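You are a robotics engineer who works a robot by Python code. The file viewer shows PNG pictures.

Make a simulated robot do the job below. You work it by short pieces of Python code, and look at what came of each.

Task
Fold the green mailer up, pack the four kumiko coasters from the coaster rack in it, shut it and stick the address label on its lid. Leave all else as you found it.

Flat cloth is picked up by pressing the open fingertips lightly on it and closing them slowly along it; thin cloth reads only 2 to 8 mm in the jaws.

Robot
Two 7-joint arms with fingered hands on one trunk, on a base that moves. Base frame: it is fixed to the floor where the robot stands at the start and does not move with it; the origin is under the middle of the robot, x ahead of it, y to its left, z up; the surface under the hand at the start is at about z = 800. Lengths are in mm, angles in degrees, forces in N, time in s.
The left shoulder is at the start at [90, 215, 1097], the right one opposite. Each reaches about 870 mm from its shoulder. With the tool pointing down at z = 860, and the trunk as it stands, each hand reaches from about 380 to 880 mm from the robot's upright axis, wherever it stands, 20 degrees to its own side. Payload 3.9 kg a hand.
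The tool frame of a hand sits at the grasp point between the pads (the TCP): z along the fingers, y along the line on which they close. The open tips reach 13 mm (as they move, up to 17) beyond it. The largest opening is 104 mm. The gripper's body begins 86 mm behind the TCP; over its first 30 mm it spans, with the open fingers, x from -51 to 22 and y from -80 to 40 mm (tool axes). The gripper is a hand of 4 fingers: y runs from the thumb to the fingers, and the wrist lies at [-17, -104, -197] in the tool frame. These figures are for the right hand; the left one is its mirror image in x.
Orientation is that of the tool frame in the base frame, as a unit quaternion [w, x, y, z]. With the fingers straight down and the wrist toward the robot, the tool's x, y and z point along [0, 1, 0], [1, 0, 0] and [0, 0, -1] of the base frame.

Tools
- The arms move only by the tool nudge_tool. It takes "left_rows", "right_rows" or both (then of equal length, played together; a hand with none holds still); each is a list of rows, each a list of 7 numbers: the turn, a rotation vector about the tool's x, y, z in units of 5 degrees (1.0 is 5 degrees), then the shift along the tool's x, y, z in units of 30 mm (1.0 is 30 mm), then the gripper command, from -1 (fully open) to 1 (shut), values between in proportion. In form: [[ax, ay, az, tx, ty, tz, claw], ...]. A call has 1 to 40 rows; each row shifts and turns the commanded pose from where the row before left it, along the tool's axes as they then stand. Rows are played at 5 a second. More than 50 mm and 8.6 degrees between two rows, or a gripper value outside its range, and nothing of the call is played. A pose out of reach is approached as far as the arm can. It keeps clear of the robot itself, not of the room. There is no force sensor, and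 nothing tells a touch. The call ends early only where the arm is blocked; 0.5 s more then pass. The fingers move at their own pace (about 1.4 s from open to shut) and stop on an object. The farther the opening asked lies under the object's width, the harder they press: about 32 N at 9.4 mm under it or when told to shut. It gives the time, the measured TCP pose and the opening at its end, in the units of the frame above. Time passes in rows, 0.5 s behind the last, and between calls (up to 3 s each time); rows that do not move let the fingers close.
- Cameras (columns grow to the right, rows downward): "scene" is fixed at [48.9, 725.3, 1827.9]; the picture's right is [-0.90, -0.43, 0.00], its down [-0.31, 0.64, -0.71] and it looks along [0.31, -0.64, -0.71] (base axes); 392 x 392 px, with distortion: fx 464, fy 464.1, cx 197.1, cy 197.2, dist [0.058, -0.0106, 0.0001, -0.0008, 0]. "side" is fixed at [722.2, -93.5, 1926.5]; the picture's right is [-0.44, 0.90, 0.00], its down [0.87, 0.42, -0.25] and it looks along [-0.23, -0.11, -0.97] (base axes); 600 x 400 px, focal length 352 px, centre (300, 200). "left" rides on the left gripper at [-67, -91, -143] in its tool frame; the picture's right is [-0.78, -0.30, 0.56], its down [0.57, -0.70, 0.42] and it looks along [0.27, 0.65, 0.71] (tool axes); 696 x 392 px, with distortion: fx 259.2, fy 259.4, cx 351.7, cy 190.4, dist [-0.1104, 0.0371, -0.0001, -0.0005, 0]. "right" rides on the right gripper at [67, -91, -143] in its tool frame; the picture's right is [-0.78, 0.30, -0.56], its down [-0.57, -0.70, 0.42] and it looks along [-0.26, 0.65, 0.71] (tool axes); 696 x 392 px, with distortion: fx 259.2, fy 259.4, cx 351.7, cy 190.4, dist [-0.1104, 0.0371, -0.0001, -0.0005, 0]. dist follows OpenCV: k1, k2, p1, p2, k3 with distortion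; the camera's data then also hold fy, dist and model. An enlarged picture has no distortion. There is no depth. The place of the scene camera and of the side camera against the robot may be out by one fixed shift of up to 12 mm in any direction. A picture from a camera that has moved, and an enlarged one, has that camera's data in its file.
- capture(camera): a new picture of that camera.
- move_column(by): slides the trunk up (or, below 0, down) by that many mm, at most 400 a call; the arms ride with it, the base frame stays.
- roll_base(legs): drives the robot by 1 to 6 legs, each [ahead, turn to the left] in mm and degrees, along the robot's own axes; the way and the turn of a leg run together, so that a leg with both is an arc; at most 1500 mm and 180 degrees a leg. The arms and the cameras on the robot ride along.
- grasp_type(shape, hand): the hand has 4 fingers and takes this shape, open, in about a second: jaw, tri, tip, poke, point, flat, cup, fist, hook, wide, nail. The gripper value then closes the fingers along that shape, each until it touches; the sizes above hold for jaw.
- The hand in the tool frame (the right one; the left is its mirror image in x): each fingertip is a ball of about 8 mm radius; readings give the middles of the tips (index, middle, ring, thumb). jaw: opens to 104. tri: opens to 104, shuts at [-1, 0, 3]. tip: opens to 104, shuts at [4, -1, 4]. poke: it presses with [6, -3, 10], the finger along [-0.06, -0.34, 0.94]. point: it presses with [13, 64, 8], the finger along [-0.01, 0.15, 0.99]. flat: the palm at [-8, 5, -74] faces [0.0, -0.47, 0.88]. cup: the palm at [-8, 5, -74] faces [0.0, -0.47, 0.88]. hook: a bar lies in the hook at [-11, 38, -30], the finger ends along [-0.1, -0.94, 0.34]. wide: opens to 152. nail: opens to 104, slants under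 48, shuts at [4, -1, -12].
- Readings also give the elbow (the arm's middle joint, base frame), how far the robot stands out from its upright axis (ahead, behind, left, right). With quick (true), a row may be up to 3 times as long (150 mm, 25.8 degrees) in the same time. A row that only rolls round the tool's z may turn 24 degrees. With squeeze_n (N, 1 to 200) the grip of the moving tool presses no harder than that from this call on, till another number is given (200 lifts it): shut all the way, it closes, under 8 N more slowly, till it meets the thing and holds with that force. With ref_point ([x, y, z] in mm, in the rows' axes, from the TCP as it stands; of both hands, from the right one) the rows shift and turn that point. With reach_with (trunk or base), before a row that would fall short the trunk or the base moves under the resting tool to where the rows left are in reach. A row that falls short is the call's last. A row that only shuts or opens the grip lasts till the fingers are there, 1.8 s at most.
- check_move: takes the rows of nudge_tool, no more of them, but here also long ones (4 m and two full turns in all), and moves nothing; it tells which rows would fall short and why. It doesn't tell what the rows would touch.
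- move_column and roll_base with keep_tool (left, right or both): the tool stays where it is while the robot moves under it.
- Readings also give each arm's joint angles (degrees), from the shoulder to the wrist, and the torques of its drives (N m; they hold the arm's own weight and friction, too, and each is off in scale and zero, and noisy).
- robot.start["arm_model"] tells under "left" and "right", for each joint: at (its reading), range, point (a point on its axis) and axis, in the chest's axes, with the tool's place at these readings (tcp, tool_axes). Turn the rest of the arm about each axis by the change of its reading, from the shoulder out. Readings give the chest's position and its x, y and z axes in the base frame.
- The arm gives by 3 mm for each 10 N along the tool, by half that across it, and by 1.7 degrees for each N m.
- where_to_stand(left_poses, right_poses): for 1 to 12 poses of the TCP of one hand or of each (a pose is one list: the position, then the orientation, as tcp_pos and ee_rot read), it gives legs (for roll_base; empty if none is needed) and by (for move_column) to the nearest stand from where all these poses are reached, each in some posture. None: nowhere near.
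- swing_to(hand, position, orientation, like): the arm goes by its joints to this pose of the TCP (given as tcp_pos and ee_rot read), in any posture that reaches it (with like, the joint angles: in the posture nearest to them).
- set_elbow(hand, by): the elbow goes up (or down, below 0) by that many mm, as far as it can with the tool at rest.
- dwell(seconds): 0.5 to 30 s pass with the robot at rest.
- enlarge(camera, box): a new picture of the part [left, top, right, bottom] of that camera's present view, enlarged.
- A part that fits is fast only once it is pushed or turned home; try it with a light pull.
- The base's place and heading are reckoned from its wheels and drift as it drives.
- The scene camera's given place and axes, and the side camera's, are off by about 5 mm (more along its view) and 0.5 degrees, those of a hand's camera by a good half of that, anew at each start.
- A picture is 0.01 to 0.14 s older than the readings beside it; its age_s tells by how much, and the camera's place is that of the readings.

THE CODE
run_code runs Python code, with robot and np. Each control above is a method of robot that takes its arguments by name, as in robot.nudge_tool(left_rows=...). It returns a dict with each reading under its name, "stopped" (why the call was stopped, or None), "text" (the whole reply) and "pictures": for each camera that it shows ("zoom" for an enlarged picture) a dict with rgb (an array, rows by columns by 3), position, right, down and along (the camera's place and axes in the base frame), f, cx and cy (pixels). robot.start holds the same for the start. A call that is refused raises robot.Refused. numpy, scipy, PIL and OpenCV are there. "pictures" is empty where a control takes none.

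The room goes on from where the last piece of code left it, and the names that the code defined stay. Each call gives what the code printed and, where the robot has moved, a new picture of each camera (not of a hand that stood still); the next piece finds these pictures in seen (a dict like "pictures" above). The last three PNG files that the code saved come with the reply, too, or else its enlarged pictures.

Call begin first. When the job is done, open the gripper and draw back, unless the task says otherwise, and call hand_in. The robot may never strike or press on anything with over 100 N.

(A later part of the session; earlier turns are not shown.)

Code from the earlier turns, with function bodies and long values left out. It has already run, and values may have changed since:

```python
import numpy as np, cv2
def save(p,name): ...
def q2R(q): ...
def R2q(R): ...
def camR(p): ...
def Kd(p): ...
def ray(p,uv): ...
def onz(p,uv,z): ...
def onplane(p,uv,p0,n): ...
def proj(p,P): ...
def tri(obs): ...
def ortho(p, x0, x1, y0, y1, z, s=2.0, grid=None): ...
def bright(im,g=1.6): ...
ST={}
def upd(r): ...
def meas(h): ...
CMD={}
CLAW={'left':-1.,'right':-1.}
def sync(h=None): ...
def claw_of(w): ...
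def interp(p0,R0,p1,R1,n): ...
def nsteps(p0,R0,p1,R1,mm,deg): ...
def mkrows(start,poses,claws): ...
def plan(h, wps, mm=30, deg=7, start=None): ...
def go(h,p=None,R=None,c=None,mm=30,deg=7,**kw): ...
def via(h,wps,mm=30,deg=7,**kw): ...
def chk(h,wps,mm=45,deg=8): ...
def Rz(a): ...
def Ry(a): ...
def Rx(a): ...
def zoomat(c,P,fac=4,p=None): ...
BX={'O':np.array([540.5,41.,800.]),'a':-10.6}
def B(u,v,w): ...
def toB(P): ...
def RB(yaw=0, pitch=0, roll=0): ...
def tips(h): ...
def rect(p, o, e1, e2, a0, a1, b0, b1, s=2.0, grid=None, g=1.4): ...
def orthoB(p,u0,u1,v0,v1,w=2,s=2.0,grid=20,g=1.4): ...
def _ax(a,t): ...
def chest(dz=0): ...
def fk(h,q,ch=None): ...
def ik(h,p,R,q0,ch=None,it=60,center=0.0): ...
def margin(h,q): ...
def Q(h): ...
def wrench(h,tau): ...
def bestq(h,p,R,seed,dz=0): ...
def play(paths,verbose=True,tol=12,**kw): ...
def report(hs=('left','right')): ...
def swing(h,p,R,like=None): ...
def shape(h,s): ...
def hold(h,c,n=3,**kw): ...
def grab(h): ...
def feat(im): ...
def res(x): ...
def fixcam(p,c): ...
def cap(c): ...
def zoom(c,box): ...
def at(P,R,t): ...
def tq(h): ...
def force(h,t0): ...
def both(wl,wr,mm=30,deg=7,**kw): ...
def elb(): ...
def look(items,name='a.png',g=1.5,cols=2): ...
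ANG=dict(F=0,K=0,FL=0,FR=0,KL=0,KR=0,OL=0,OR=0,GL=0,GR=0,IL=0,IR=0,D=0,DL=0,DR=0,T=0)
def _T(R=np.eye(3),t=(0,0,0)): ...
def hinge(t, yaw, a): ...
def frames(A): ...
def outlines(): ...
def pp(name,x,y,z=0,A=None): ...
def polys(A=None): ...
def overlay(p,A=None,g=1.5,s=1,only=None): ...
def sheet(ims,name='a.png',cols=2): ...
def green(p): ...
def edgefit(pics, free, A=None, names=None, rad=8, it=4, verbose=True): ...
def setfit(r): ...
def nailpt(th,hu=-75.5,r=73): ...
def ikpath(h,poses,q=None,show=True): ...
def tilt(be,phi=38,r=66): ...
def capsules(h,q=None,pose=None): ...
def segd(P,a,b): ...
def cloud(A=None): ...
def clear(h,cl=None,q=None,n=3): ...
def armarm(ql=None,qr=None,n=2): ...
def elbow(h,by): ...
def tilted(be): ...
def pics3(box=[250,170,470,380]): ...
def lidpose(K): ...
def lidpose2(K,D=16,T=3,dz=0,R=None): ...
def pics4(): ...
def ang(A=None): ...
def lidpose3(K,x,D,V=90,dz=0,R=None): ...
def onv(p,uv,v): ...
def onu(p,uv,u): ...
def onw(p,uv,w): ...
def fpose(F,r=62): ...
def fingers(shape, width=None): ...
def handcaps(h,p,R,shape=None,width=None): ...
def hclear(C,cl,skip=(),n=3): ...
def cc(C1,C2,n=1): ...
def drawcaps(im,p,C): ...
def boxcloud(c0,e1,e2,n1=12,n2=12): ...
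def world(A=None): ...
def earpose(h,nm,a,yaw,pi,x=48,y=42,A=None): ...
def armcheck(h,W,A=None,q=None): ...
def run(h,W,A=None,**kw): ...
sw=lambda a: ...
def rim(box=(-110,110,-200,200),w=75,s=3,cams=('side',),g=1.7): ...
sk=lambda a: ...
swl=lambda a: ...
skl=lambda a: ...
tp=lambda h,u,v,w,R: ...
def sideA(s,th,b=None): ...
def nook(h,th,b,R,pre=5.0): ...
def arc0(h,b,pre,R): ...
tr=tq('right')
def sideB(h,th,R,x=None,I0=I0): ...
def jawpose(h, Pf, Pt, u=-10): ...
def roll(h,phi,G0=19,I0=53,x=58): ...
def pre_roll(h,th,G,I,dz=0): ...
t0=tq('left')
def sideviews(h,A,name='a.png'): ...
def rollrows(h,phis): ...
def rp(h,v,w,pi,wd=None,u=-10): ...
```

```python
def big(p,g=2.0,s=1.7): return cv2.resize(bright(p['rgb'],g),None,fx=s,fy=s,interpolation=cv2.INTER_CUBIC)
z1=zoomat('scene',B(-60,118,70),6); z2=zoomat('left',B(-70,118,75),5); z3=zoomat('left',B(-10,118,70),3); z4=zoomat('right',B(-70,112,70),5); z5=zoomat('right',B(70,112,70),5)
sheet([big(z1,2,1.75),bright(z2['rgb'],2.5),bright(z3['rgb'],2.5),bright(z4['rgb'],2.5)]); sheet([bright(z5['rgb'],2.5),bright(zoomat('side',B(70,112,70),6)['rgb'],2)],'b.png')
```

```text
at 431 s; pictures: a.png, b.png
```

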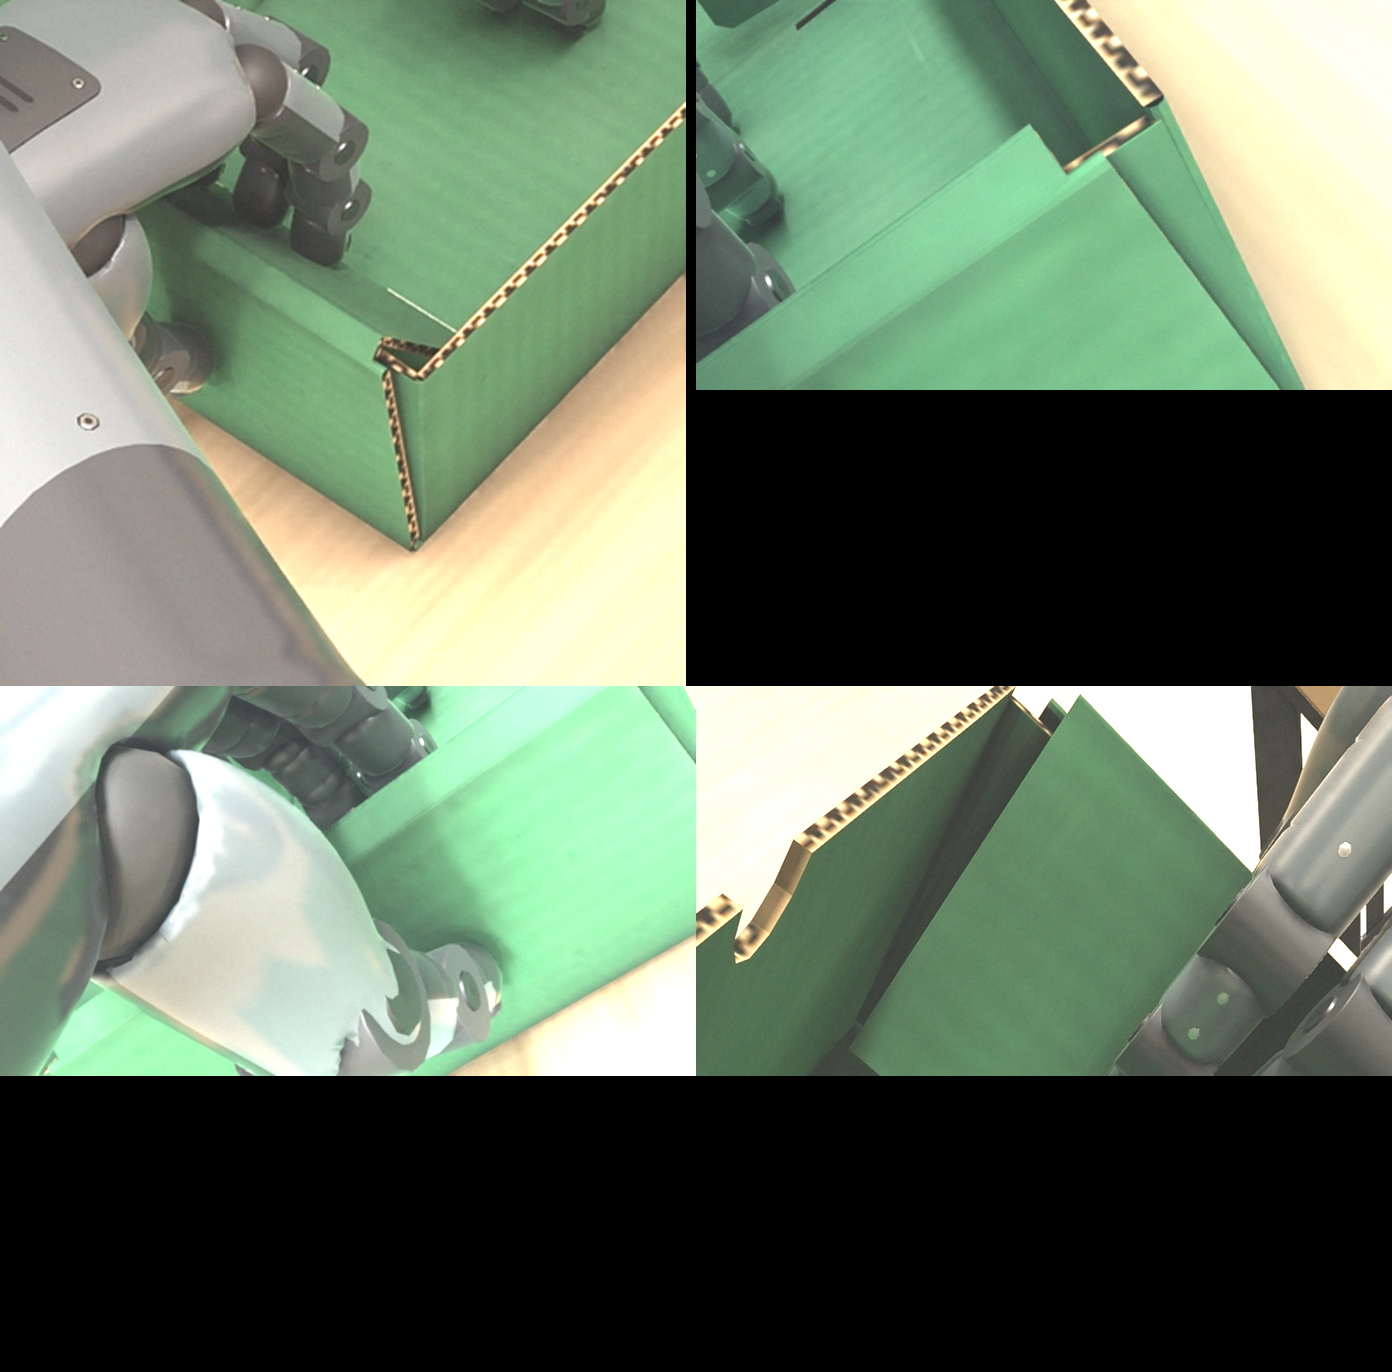

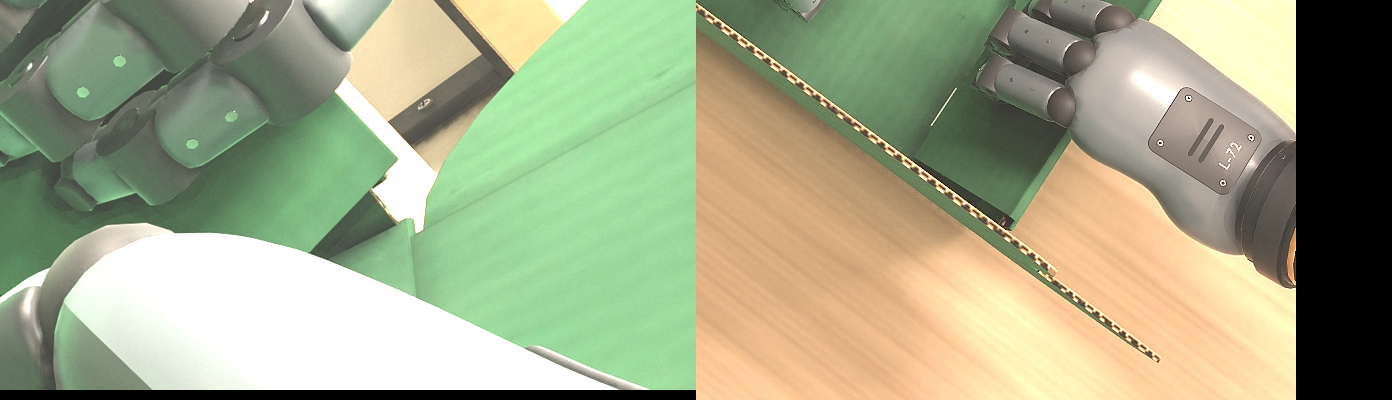

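```python
def endview(p,u,v0,v1,w0,w1,s=10,g=2.2,grid=10):
    R=Rz(BX['a']); return rect(p,B(u,0,0),[0,0,1],R[:,1],w0,w1,v0,v1,s,grid,g)
sheet([endview(z1,-74,75,135,45,100),endview(z2,-73.5,75,135,45,100),endview(z4,-73.5,75,135,45,100),endview(z5,73.5,75,135,45,100)])
```

```text
at 431 s; pictures: a.png
```

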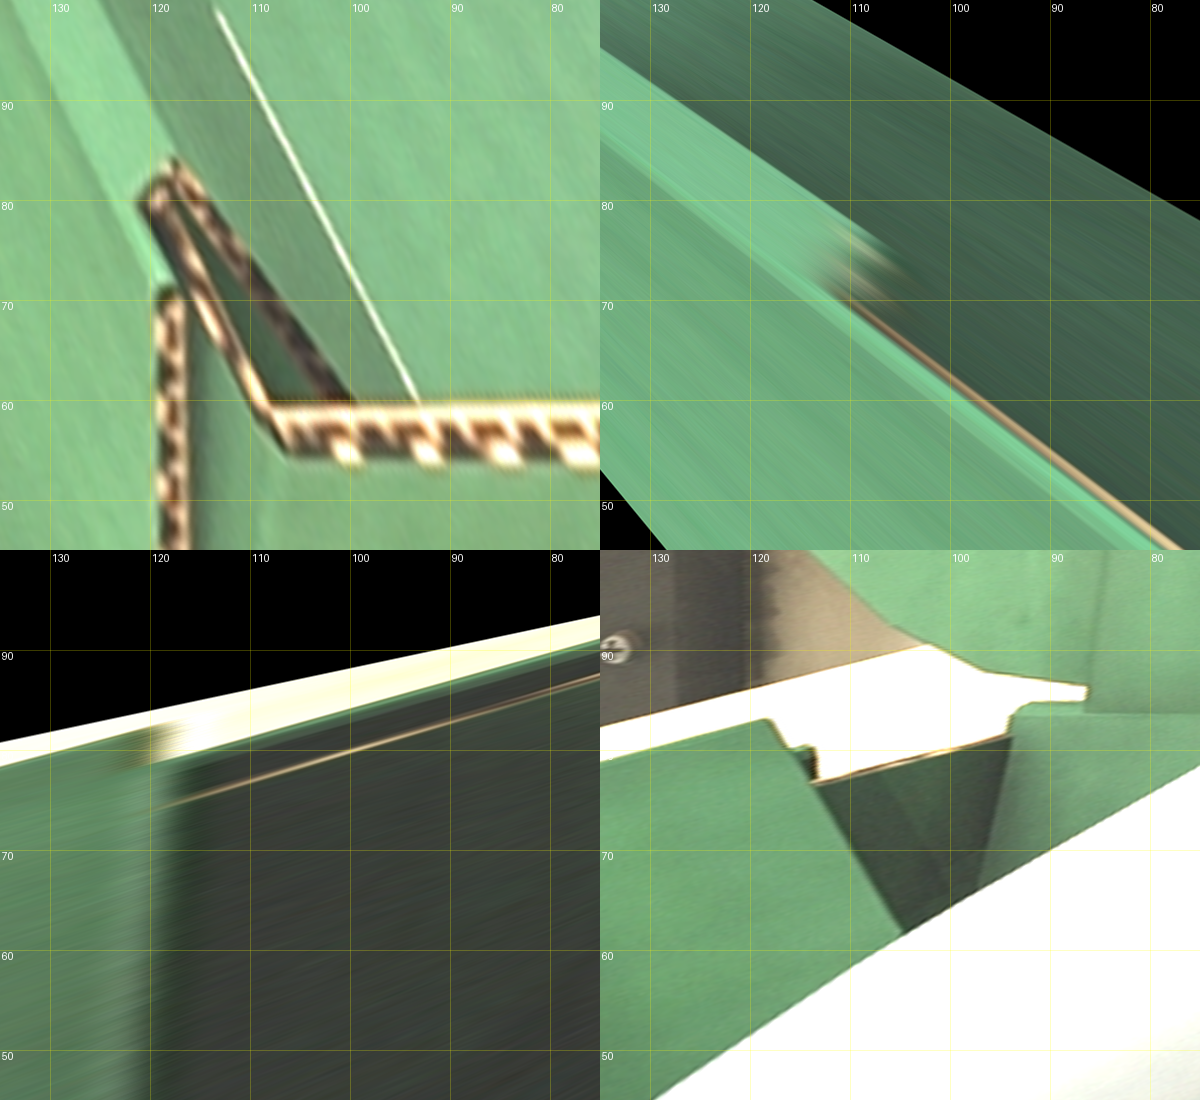

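```python
def dragpose(h,G,I,x,pre=0,D=None,pi=20):
    s='L' if h=='left' else 'R';A=dict(ANG,**{'O'+s:90,'G'+s:G,'I'+s:I});P=pp('I'+s,x,0,-9.8+pre,A);Pf=np.array([abs(P[1]),P[2]])
    D=max(D or 0,(129.3-Pf[0])/np.cos(np.radians(pi)))
    Pt=Pf+D*np.array([np.cos(np.radians(pi)),-np.sin(np.radians(pi))])
    return jawpose(h,Pf,Pt)+(A,Pf,Pt)
via('left',[rp('left',102,52,18,44),rp('left',102,66,20,44),rp('left',104,80,20,44),rp('left',112,90,20,44)],mm=5,deg=3)
DP=[(20,70,12,0,45),(26,74,13,1.5,42),(33,77,15,3,38),(41,80,17,3,0),(48,82,19,3,0),(54,84,21,3,0),(60,85,23,3,0)]
for d in DP:
    o=dragpose('left',*d);print(90+d[0]+d[1],o[6].round(),o[7].round(),round(o[3],1))
z1=zoomat('scene',B(-60,118,70),6); sheet([endview(z1,-74,55,135,45,110,8),big(z1,2,1.4)])
```

```text
left B [-11.7 112.5  89.9] err [-1.7  0.5 -0.1] rot [ 0.1 -0.1  0.2] w 45.3 q [8, 55, -12, 102, 110, -77, -75]
180 [106.  96.] [148.  80.] 29.0
190 [103.  92.] [142.  77.] 26.0
200 [100.  86.] [136.  73.] 22.0
211 [98. 82.] [129.  70.] 17.7
220 [96. 77.] [129.  65.] 19.2
228 [96. 72.] [129.  60.] 19.9
235 [96. 68.] [129.  56.] 19.9
at 434 s; pictures: scene, left, side, a.png
```

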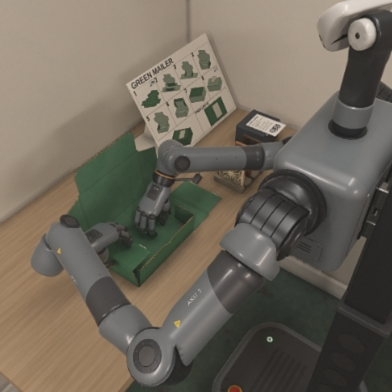

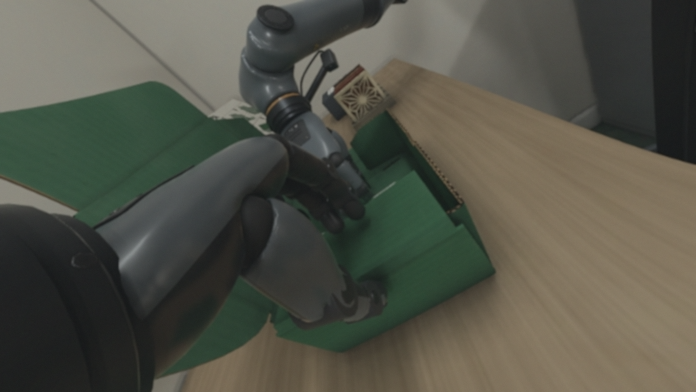

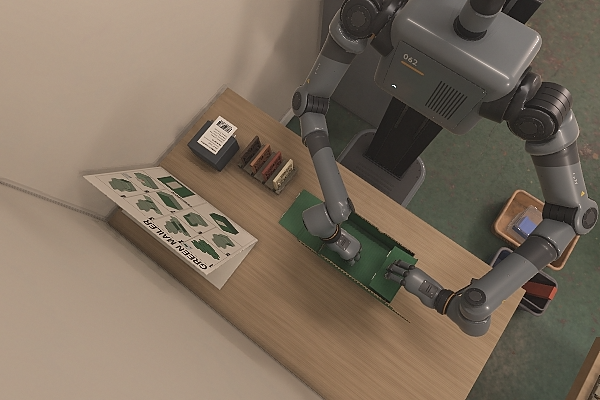

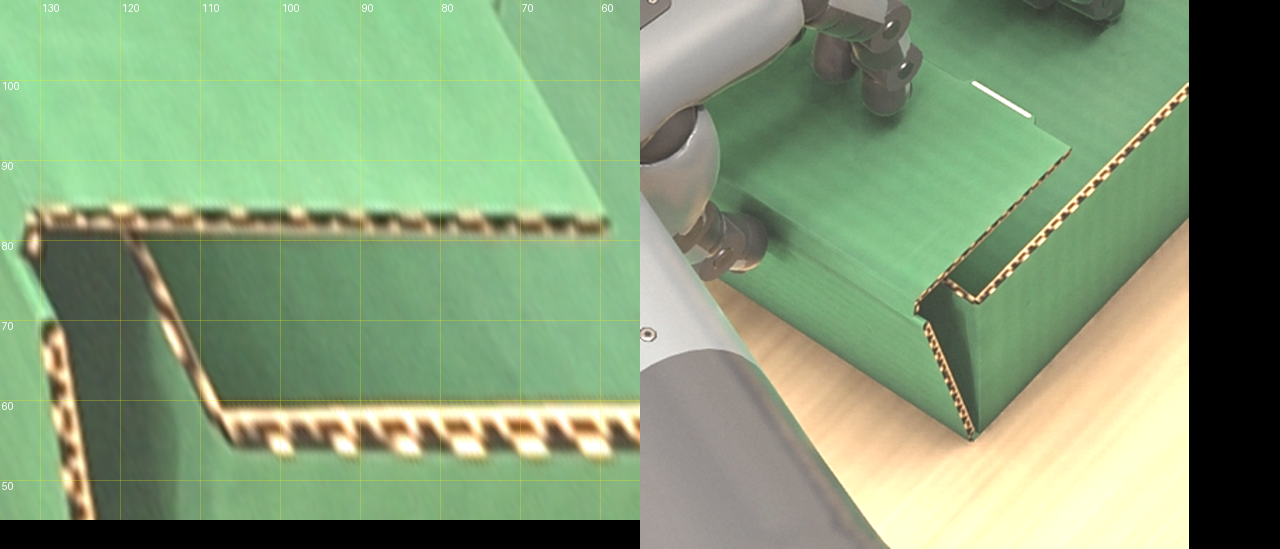

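```python
def ev(g=1,u=-74): 
    z=zoomat('scene',B(-60,118*g,70),6); return endview(z,u,*((70,135) if g>0 else (-135,-70)),45,105,7)
def dstep(h,d,n=1):
    p,R,c=dragpose(h,*d)[:3]
    if abs(c-CLAW[h])*52<3.1: c=None
    via(h,[(p,R,c)],mm=3,verbose=False)
    T=toB(tips(h)); print(d,'F',force(h,t0),'w',ST[h+'_gripper_width'],'tips',T[1,1:],T[3,1:],'plan',dragpose(h,*d)[6].round(),dragpose(h,*d)[7].round())
# over the ridge, thumb pushes the wall upright
via('left',[jawpose('left',(113,102),(113+27*np.cos(np.radians(20))+3,102-10.3))[:3]],mm=5,verbose=False)
ims=[ev()]; t0=tq('left')
via('left',[jawpose('left',(108,97),(108+28.4,97-10.3))[:2]],mm=3,verbose=False); ims.append(ev()); print(toB(tips('left')))
sheet(ims,cols=3)
```

```text
[[-19.5 108.8  99.9]
 [ -1.4 108.4 100. ]
 [ 19.1 109.5 104.1]
 [-12.3 137.3  92.2]]
at 436 s; pictures: scene, left, side, a.png
```

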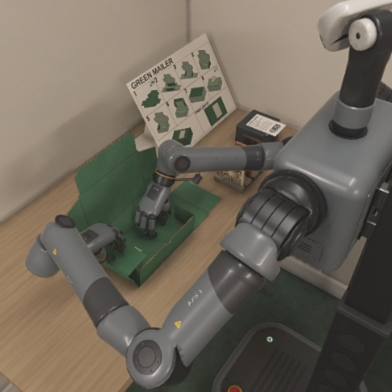

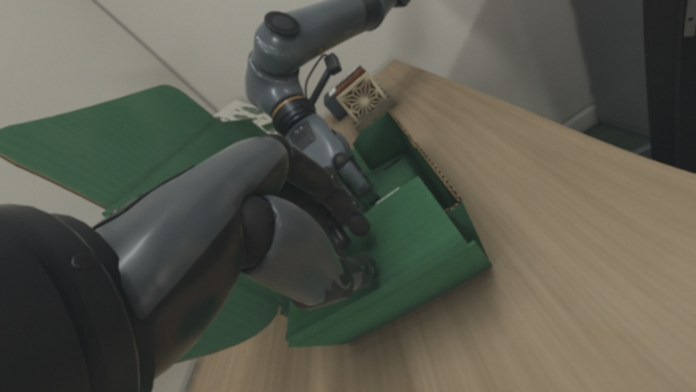

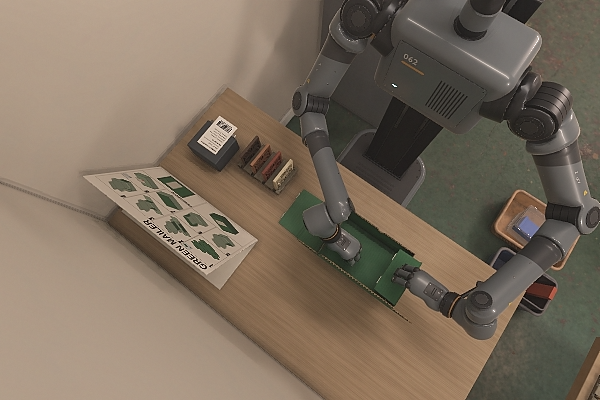

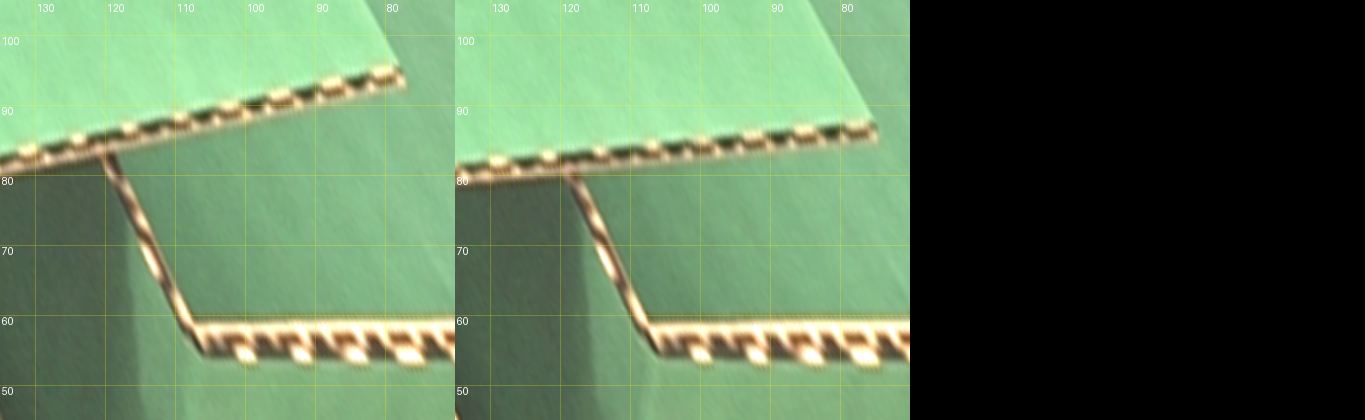

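```python
print(ST['left_fingertips'])
def jawpose(h,Pf,Pt,u=-10):
    g=1 if h=='left' else -1;Pf=np.array(Pf,float);Pt=np.array(Pt,float);d=Pf-Pt
    pi=np.degrees(np.arctan2(d[1],-d[0]));R=RB(-90*g,pi);m=(Pf+Pt)/2;wd=np.linalg.norm(d)-16
    return at(B(u,g*m[0],m[1]),R,(0,0,2.5)),R,claw_of(wd),wd,pi
J=lambda Pf,Pt,h='left': jawpose(h,Pf,Pt)[:3]
W=[(CMD['left'][0]+[0,0,25],),J((140,125),(178,87)),J((135,100),(173,62)),J((92,100),(130,62))]
for wp in W[1:]: print(hclear(handcaps('left',wp[0],wp[1],'jaw',38),{k:v for k,v in world().items() if k not in('IL','OL','GL')}))
armcheck('left',W[1:]); via('left',W,mm=8,deg=5); elb()
print(toB(tips('left')))
via('left',[J((101,97),(129.5,68))],mm=3); via('left',[J((109,96),(129.5,73))],mm=3);print(toB(tips('left')))
sheet([ev(),bright(cap('left')['rgb'],1.8)])
```

```text
[[-7.4, 14.8, 4.1], [10.7, 15.2, 4.2], [31.2, 15.6, 0.1], [-0.1, -14.6, 1.8]]
[(46, 'I2', 'FL'), (47, 'R2', 'KL'), (50, 'M2', 'KL')]
[(24, 'I2', 'FL'), (24, 'R2', 'KL'), (26, 'M2', 'KL')]
[(5, 'T2', 'FL'), (21, 'T1', 'FL'), (28, 'I2', 'FL')]
arm left margin 17 [(106, 'wr', 'table'), (106, 'wr', 'table')]
  left B [-12.3 112.4  83. ] err [-2.3 -0.4  0.2] rot [-0.2  0.2  0.2] w 38.1 q [9, 44, -5, 81, 127, -90, -91]
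  elbows [-335.  298.  239.] [-246. -387.  197.]
[[-21.2  90.4  99.7]
 [ -1.5  90.5  98.7]
 [ 19.7  94.1 102. ]
 [-12.9 130.   61.6]]
  left B [-11.7 116.   85.5] err [-1.7 -1.1  1.2] rot [-0.  -0.3  0.1] w 30.8 q [9, 44, -4, 80, 127, -90, -92]
  left B [-11.  120.7  88.6] err [-1.  -0.4  2.4] rot [-0.3 -0.   0.4] w 22.0 q [10, 43, -4, 77, 129, -93, -93]
[[-18.9 106.7  98.7]
 [ -0.8 108.   97.9]
 [ 19.8 112.7  98.7]
 [-10.9 130.8  74.7]]
at 443 s; pictures: scene, left, side, a.png
```

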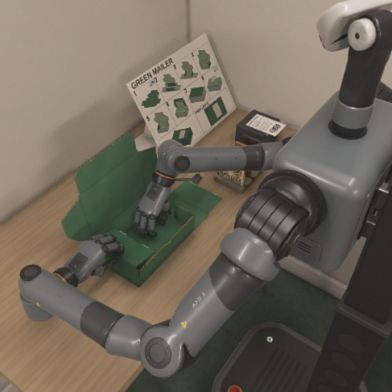

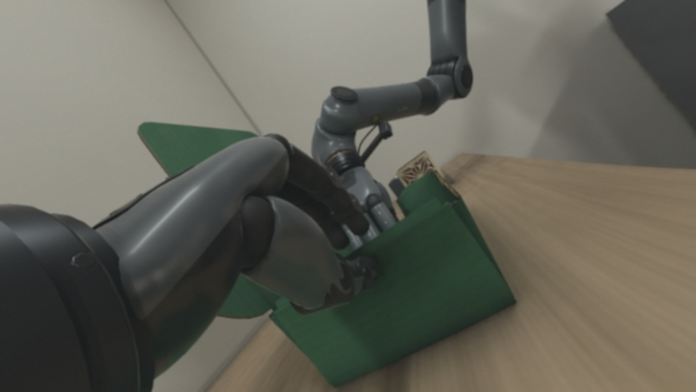

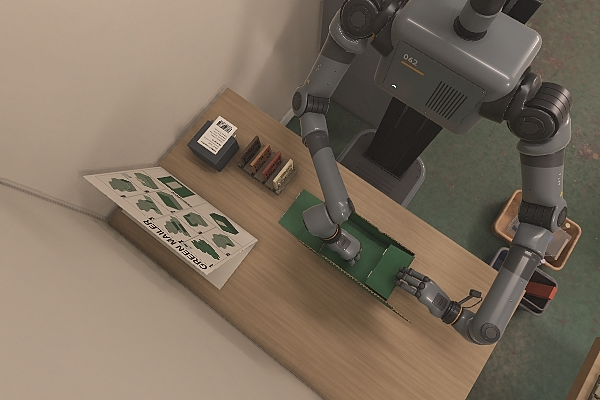

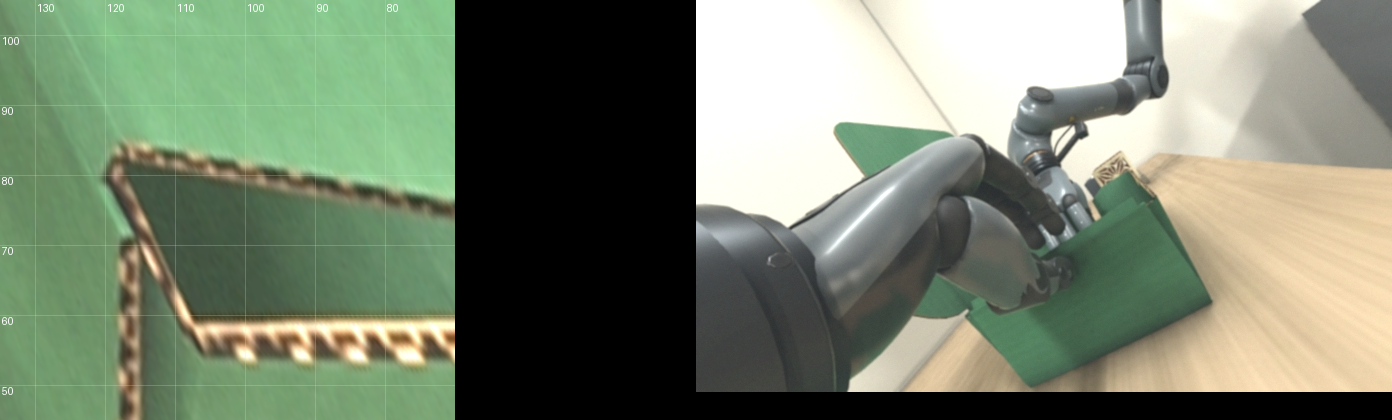

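```python
def jstep(h,Pf,Pt,force_claw=False):
    p,R,c=jawpose(h,Pf,Pt)[:3]
    if abs(c-CLAW[h])*52<3.1 and not force_claw: c=None
    via(h,[(p,R,c)],mm=2,deg=2.5,verbose=False)
    T=toB(tips(h)); print(Pf,Pt,'F',force(h,t0),'w',ST[h+'_gripper_width'],'cmd',round(52*(1-CLAW[h]),1),'tips',T[0,1:],T[1,1:],T[3,1:])
hold('left',CLAW['left'],2,verbose=False); t0=tq('left'); ims=[]
for Pf,Pt in [((110,90),(129.5,67)),((109,85),(129.5,63)),((107,80),(129.5,60))]:
    jstep('left',Pf,Pt); ims.append(ev())
sheet(ims,cols=3)
```

```text
(110, 90) (129.5, 67) F [0.3 0.7 1.9] w 15.3 cmd 14.8 tips [108.9  91.9] [109.  92.] [130.4  67.7]
(109, 85) (129.5, 63) F [-0.8  1.   6.2] w 15.7 cmd 14.8 tips [107.2  86.4] [107.4  87.6] [128.8  66.5]
(107, 80) (129.5, 60) F [-2.7  1.2  9.8] w 14.8 cmd 14.8 tips [106.3  85.3] [105.8  85.7] [128.2  69. ]
at 447 s; pictures: scene, left, side, a.png
```

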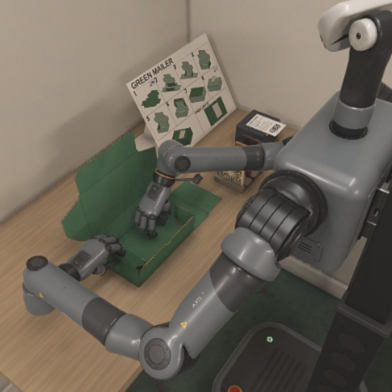

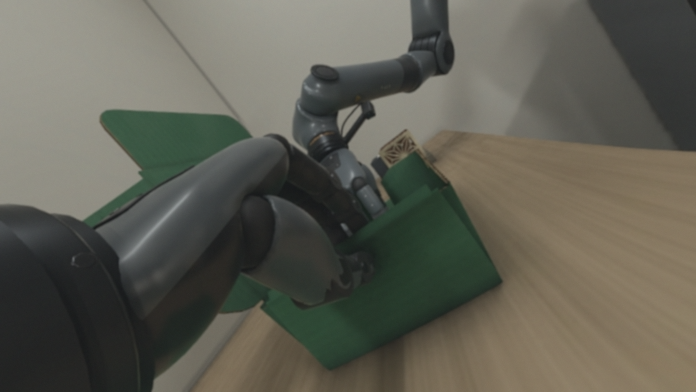

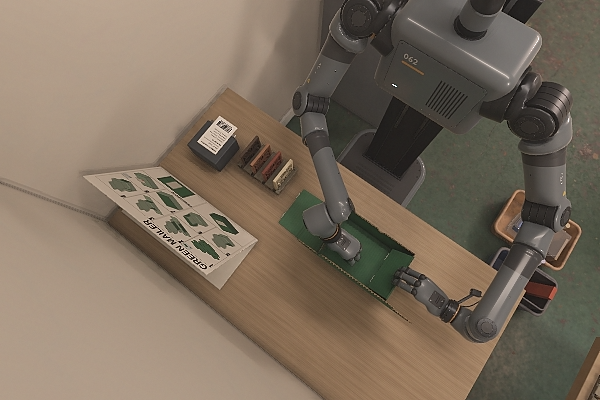

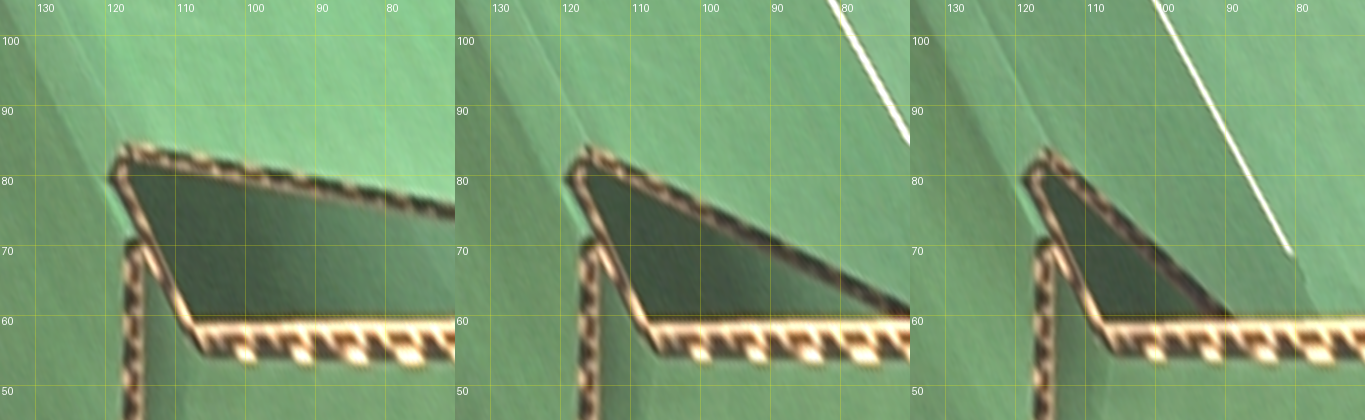

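```python
ims=[]
for Pf,Pt in [((105.5,76),(129.5,58)),((104,72),(129.5,56)),((103,67),(129.5,53))]:
    jstep('left',Pf,Pt); ims.append(ev())
    if force('left',t0)[2]>24: break
sheet(ims,cols=3)
```

```text
(105.5, 76) (129.5, 58) F [-1.8  1.4 12.8] w 16.6 cmd 14.8 tips [104.3  82.2] [105.1  82.5] [127.8  68.6]
(104, 72) (129.5, 56) F [-2.4  1.6 15.5] w 16.9 cmd 14.8 tips [105.4  80.5] [105.3  80.1] [128.   68.3]
(103, 67) (129.5, 53) F [-2.6  4.  20.2] w 16.9 cmd 14.8 tips [102.9  77.1] [102.5  76.7] [128.1  66.4]
at 450 s; pictures: scene, left, side, a.png
```

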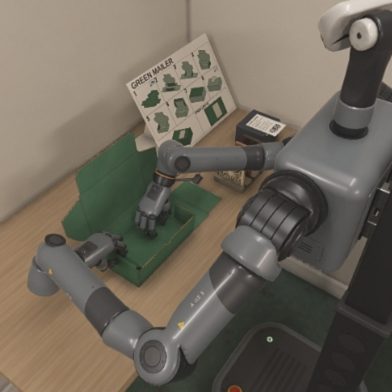

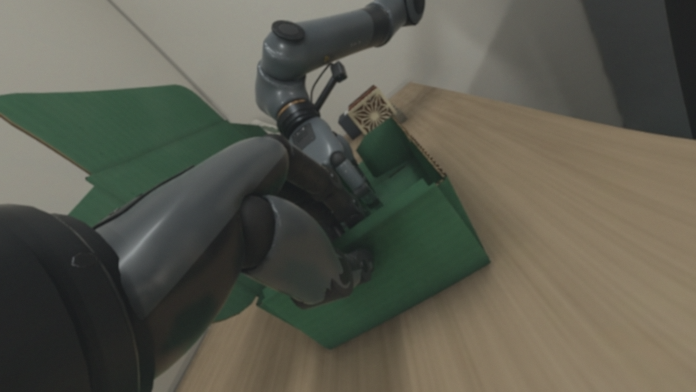

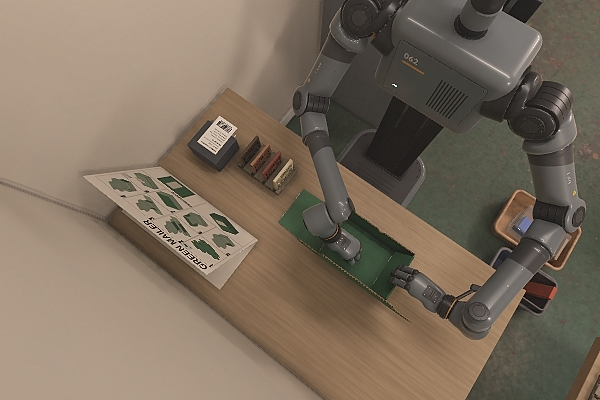

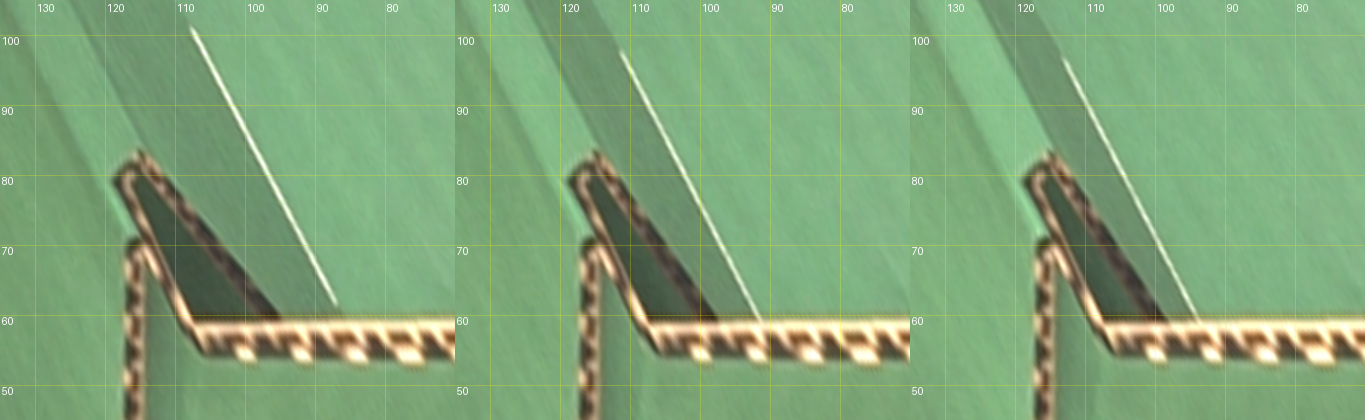

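```python
z1=zoomat('scene',B(-60,118,70),6); z4=zoomat('right',B(-70,112,70),4); z5=zoomat('right',B(70,112,60),4); z6=zoomat('left',B(-70,118,75),5)
sheet(rim((-100,100,40,150),78,5,('side',))+[big(z1,2,2.0)]); sheet([bright(z4['rgb'],2.5),bright(z5['rgb'],2.5),bright(z6['rgb'],2.5),bright(zoomat('left',B(70,118,70),4)['rgb'],2.5)],'b.png')
```

```text
at 450 s; pictures: a.png, b.png
```

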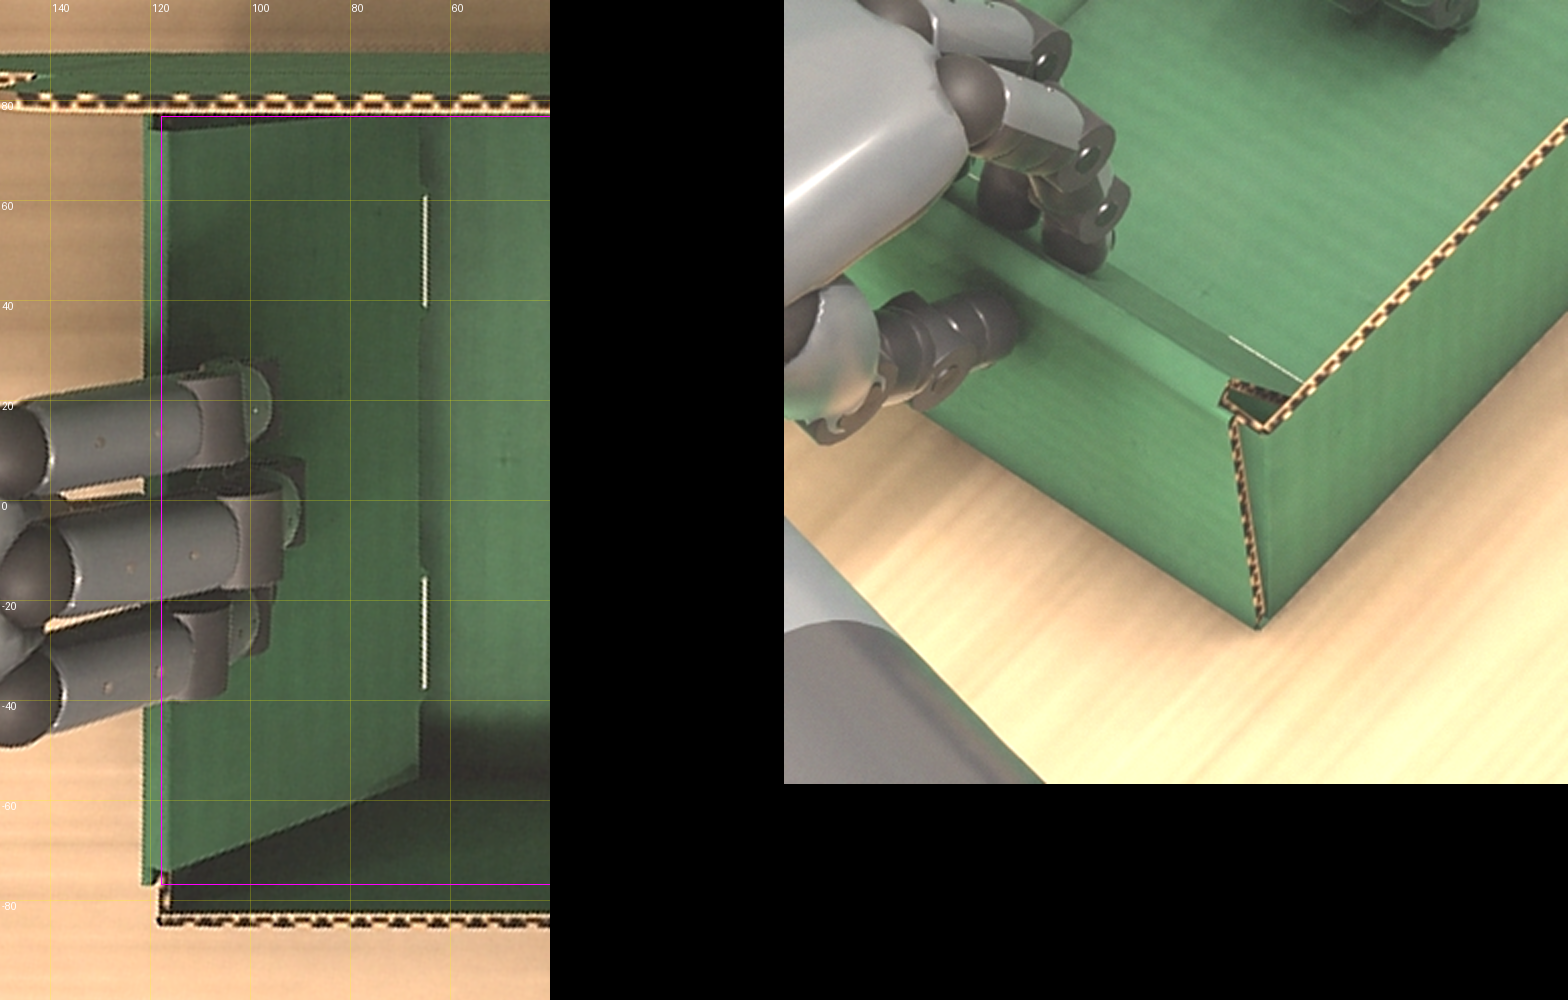

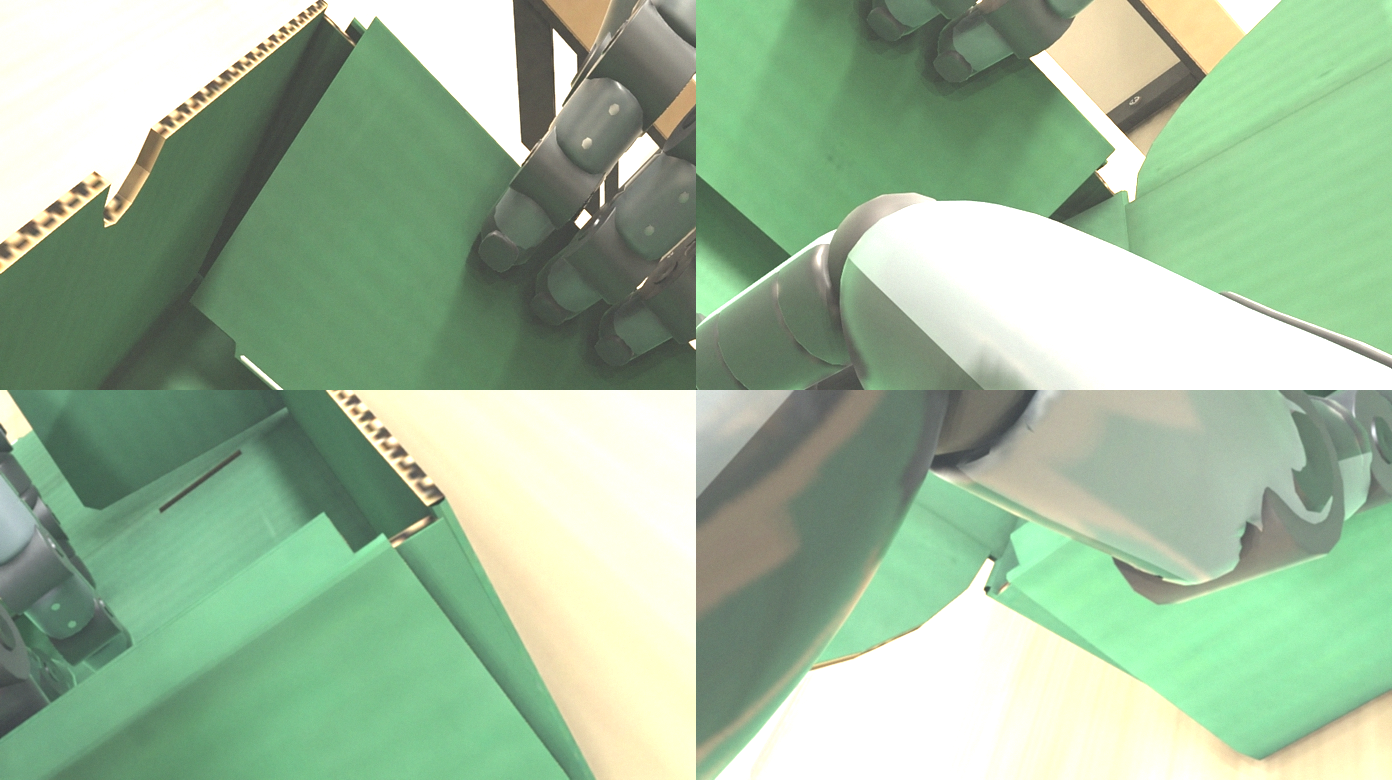

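```python
ims=[]
for Pf,Pt in [((105,66),(129,53)),((106,62),(129,50)),((106,58),(129,47))]:
    jstep('left',Pf,Pt); ims.append(ev())
    if force('left',t0)[2]>32: break
sheet(ims,cols=3)
```

```text
(105, 66) (129, 53) F [-2.4  4.8 19.4] w 17.4 cmd 11.3 tips [103.4  76.8] [103.1  75.8] [127.3  66.8]
BAD None []
  left B [ -9.9 119.3  71.3] err [ 0.1  0.7 13.1] rot [-0.8 -0.5 -0.3] w 16.8 q [8, 50, -10, 92, 115, -81, -85]
Traceback (most recent call last):
  File "code84", line 4, in <module>
    jstep('left',Pf,Pt); ims.append(ev())
    ~~~~~^^^^^^^^^^^^^^
  File "code81", line 5, in jstep
    via(h,[(p,R,c)],mm=2,deg=2.5,verbose=False)
    ~~~^^^^^^^^^^^^^^^^^^^^^^^^^^^^^^^^^^^^^^^^
RuntimeError: move incomplete
at 452 s; pictures: scene, side, 675_zoom.png
```

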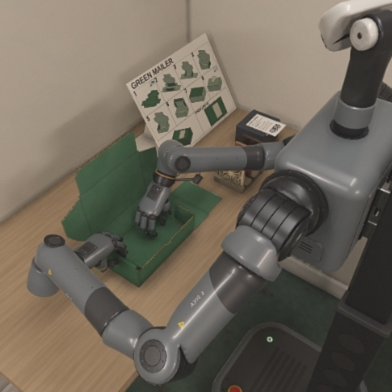

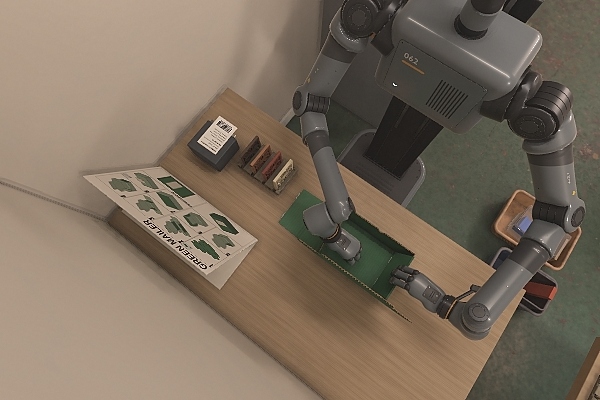

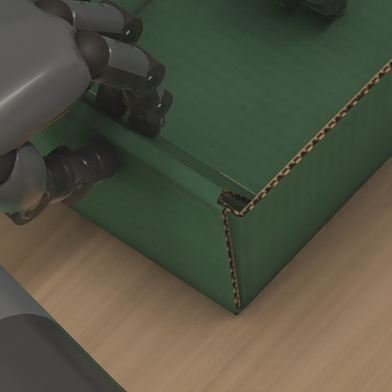

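```python
print(force('left',t0),toB(tips('left')))
ims.append(ev())
go('left',CMD['left'][0]+[0,0,10],mm=4); print(force('left',t0),toB(tips('left'))); ims.append(ev())
sheet(ims,cols=3)
```

```text
[-1.8  4.8 25.7] [[-17.6 103.1  75.6]
 [  1.3 103.1  75.3]
 [ 21.8 105.3  79.3]
 [ -9.9 127.6  67.9]]
  left B [ -9.8 120.4  72.6] err [0.2 1.7 4.4] rot [-0.2 -0.2 -0. ] w 15.1 q [8, 50, -10, 93, 115, -81, -84]
[-3.  -0.8  6.4] [[-17.4 105.5  75.9]
 [  1.6 104.2  76.4]
 [ 22.  106.5  80.3]
 [-10.7 128.6  67. ]]
at 453 s; pictures: scene, side, a.png
```

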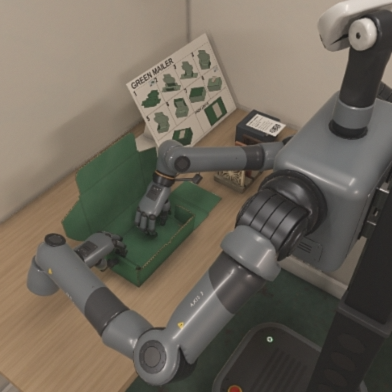

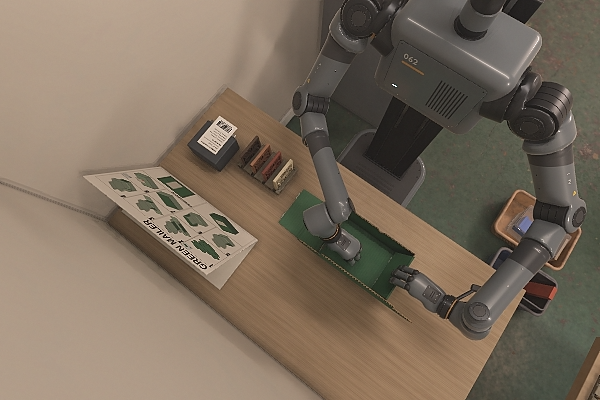

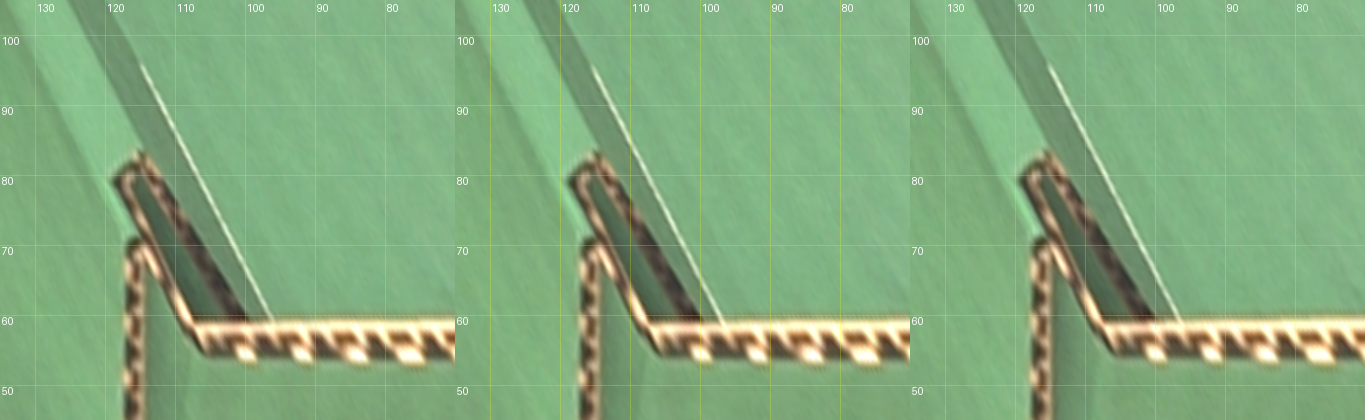

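```python
def sideview(p,v,u0,u1,w0,w1,s=6,g=2.2,grid=10):
    R=Rz(BX['a']); return rect(p,B(0,v,0),[0,0,1],R[:,0],w0,w1,u0,u1,s,grid,g)
zc=zoomat('scene',B(0,-118,40),6); zr=cap('right'); zl=zoomat('left',B(-40,-118,40),5)
sheet([sideview(zc,-116.5,-95,95,-5,90),sideview(zr,-119,-95,95,-5,90),sideview(zl,-116.5,-95,95,-5,90)],cols=1)
```

```text
at 453 s; pictures: a.png
```

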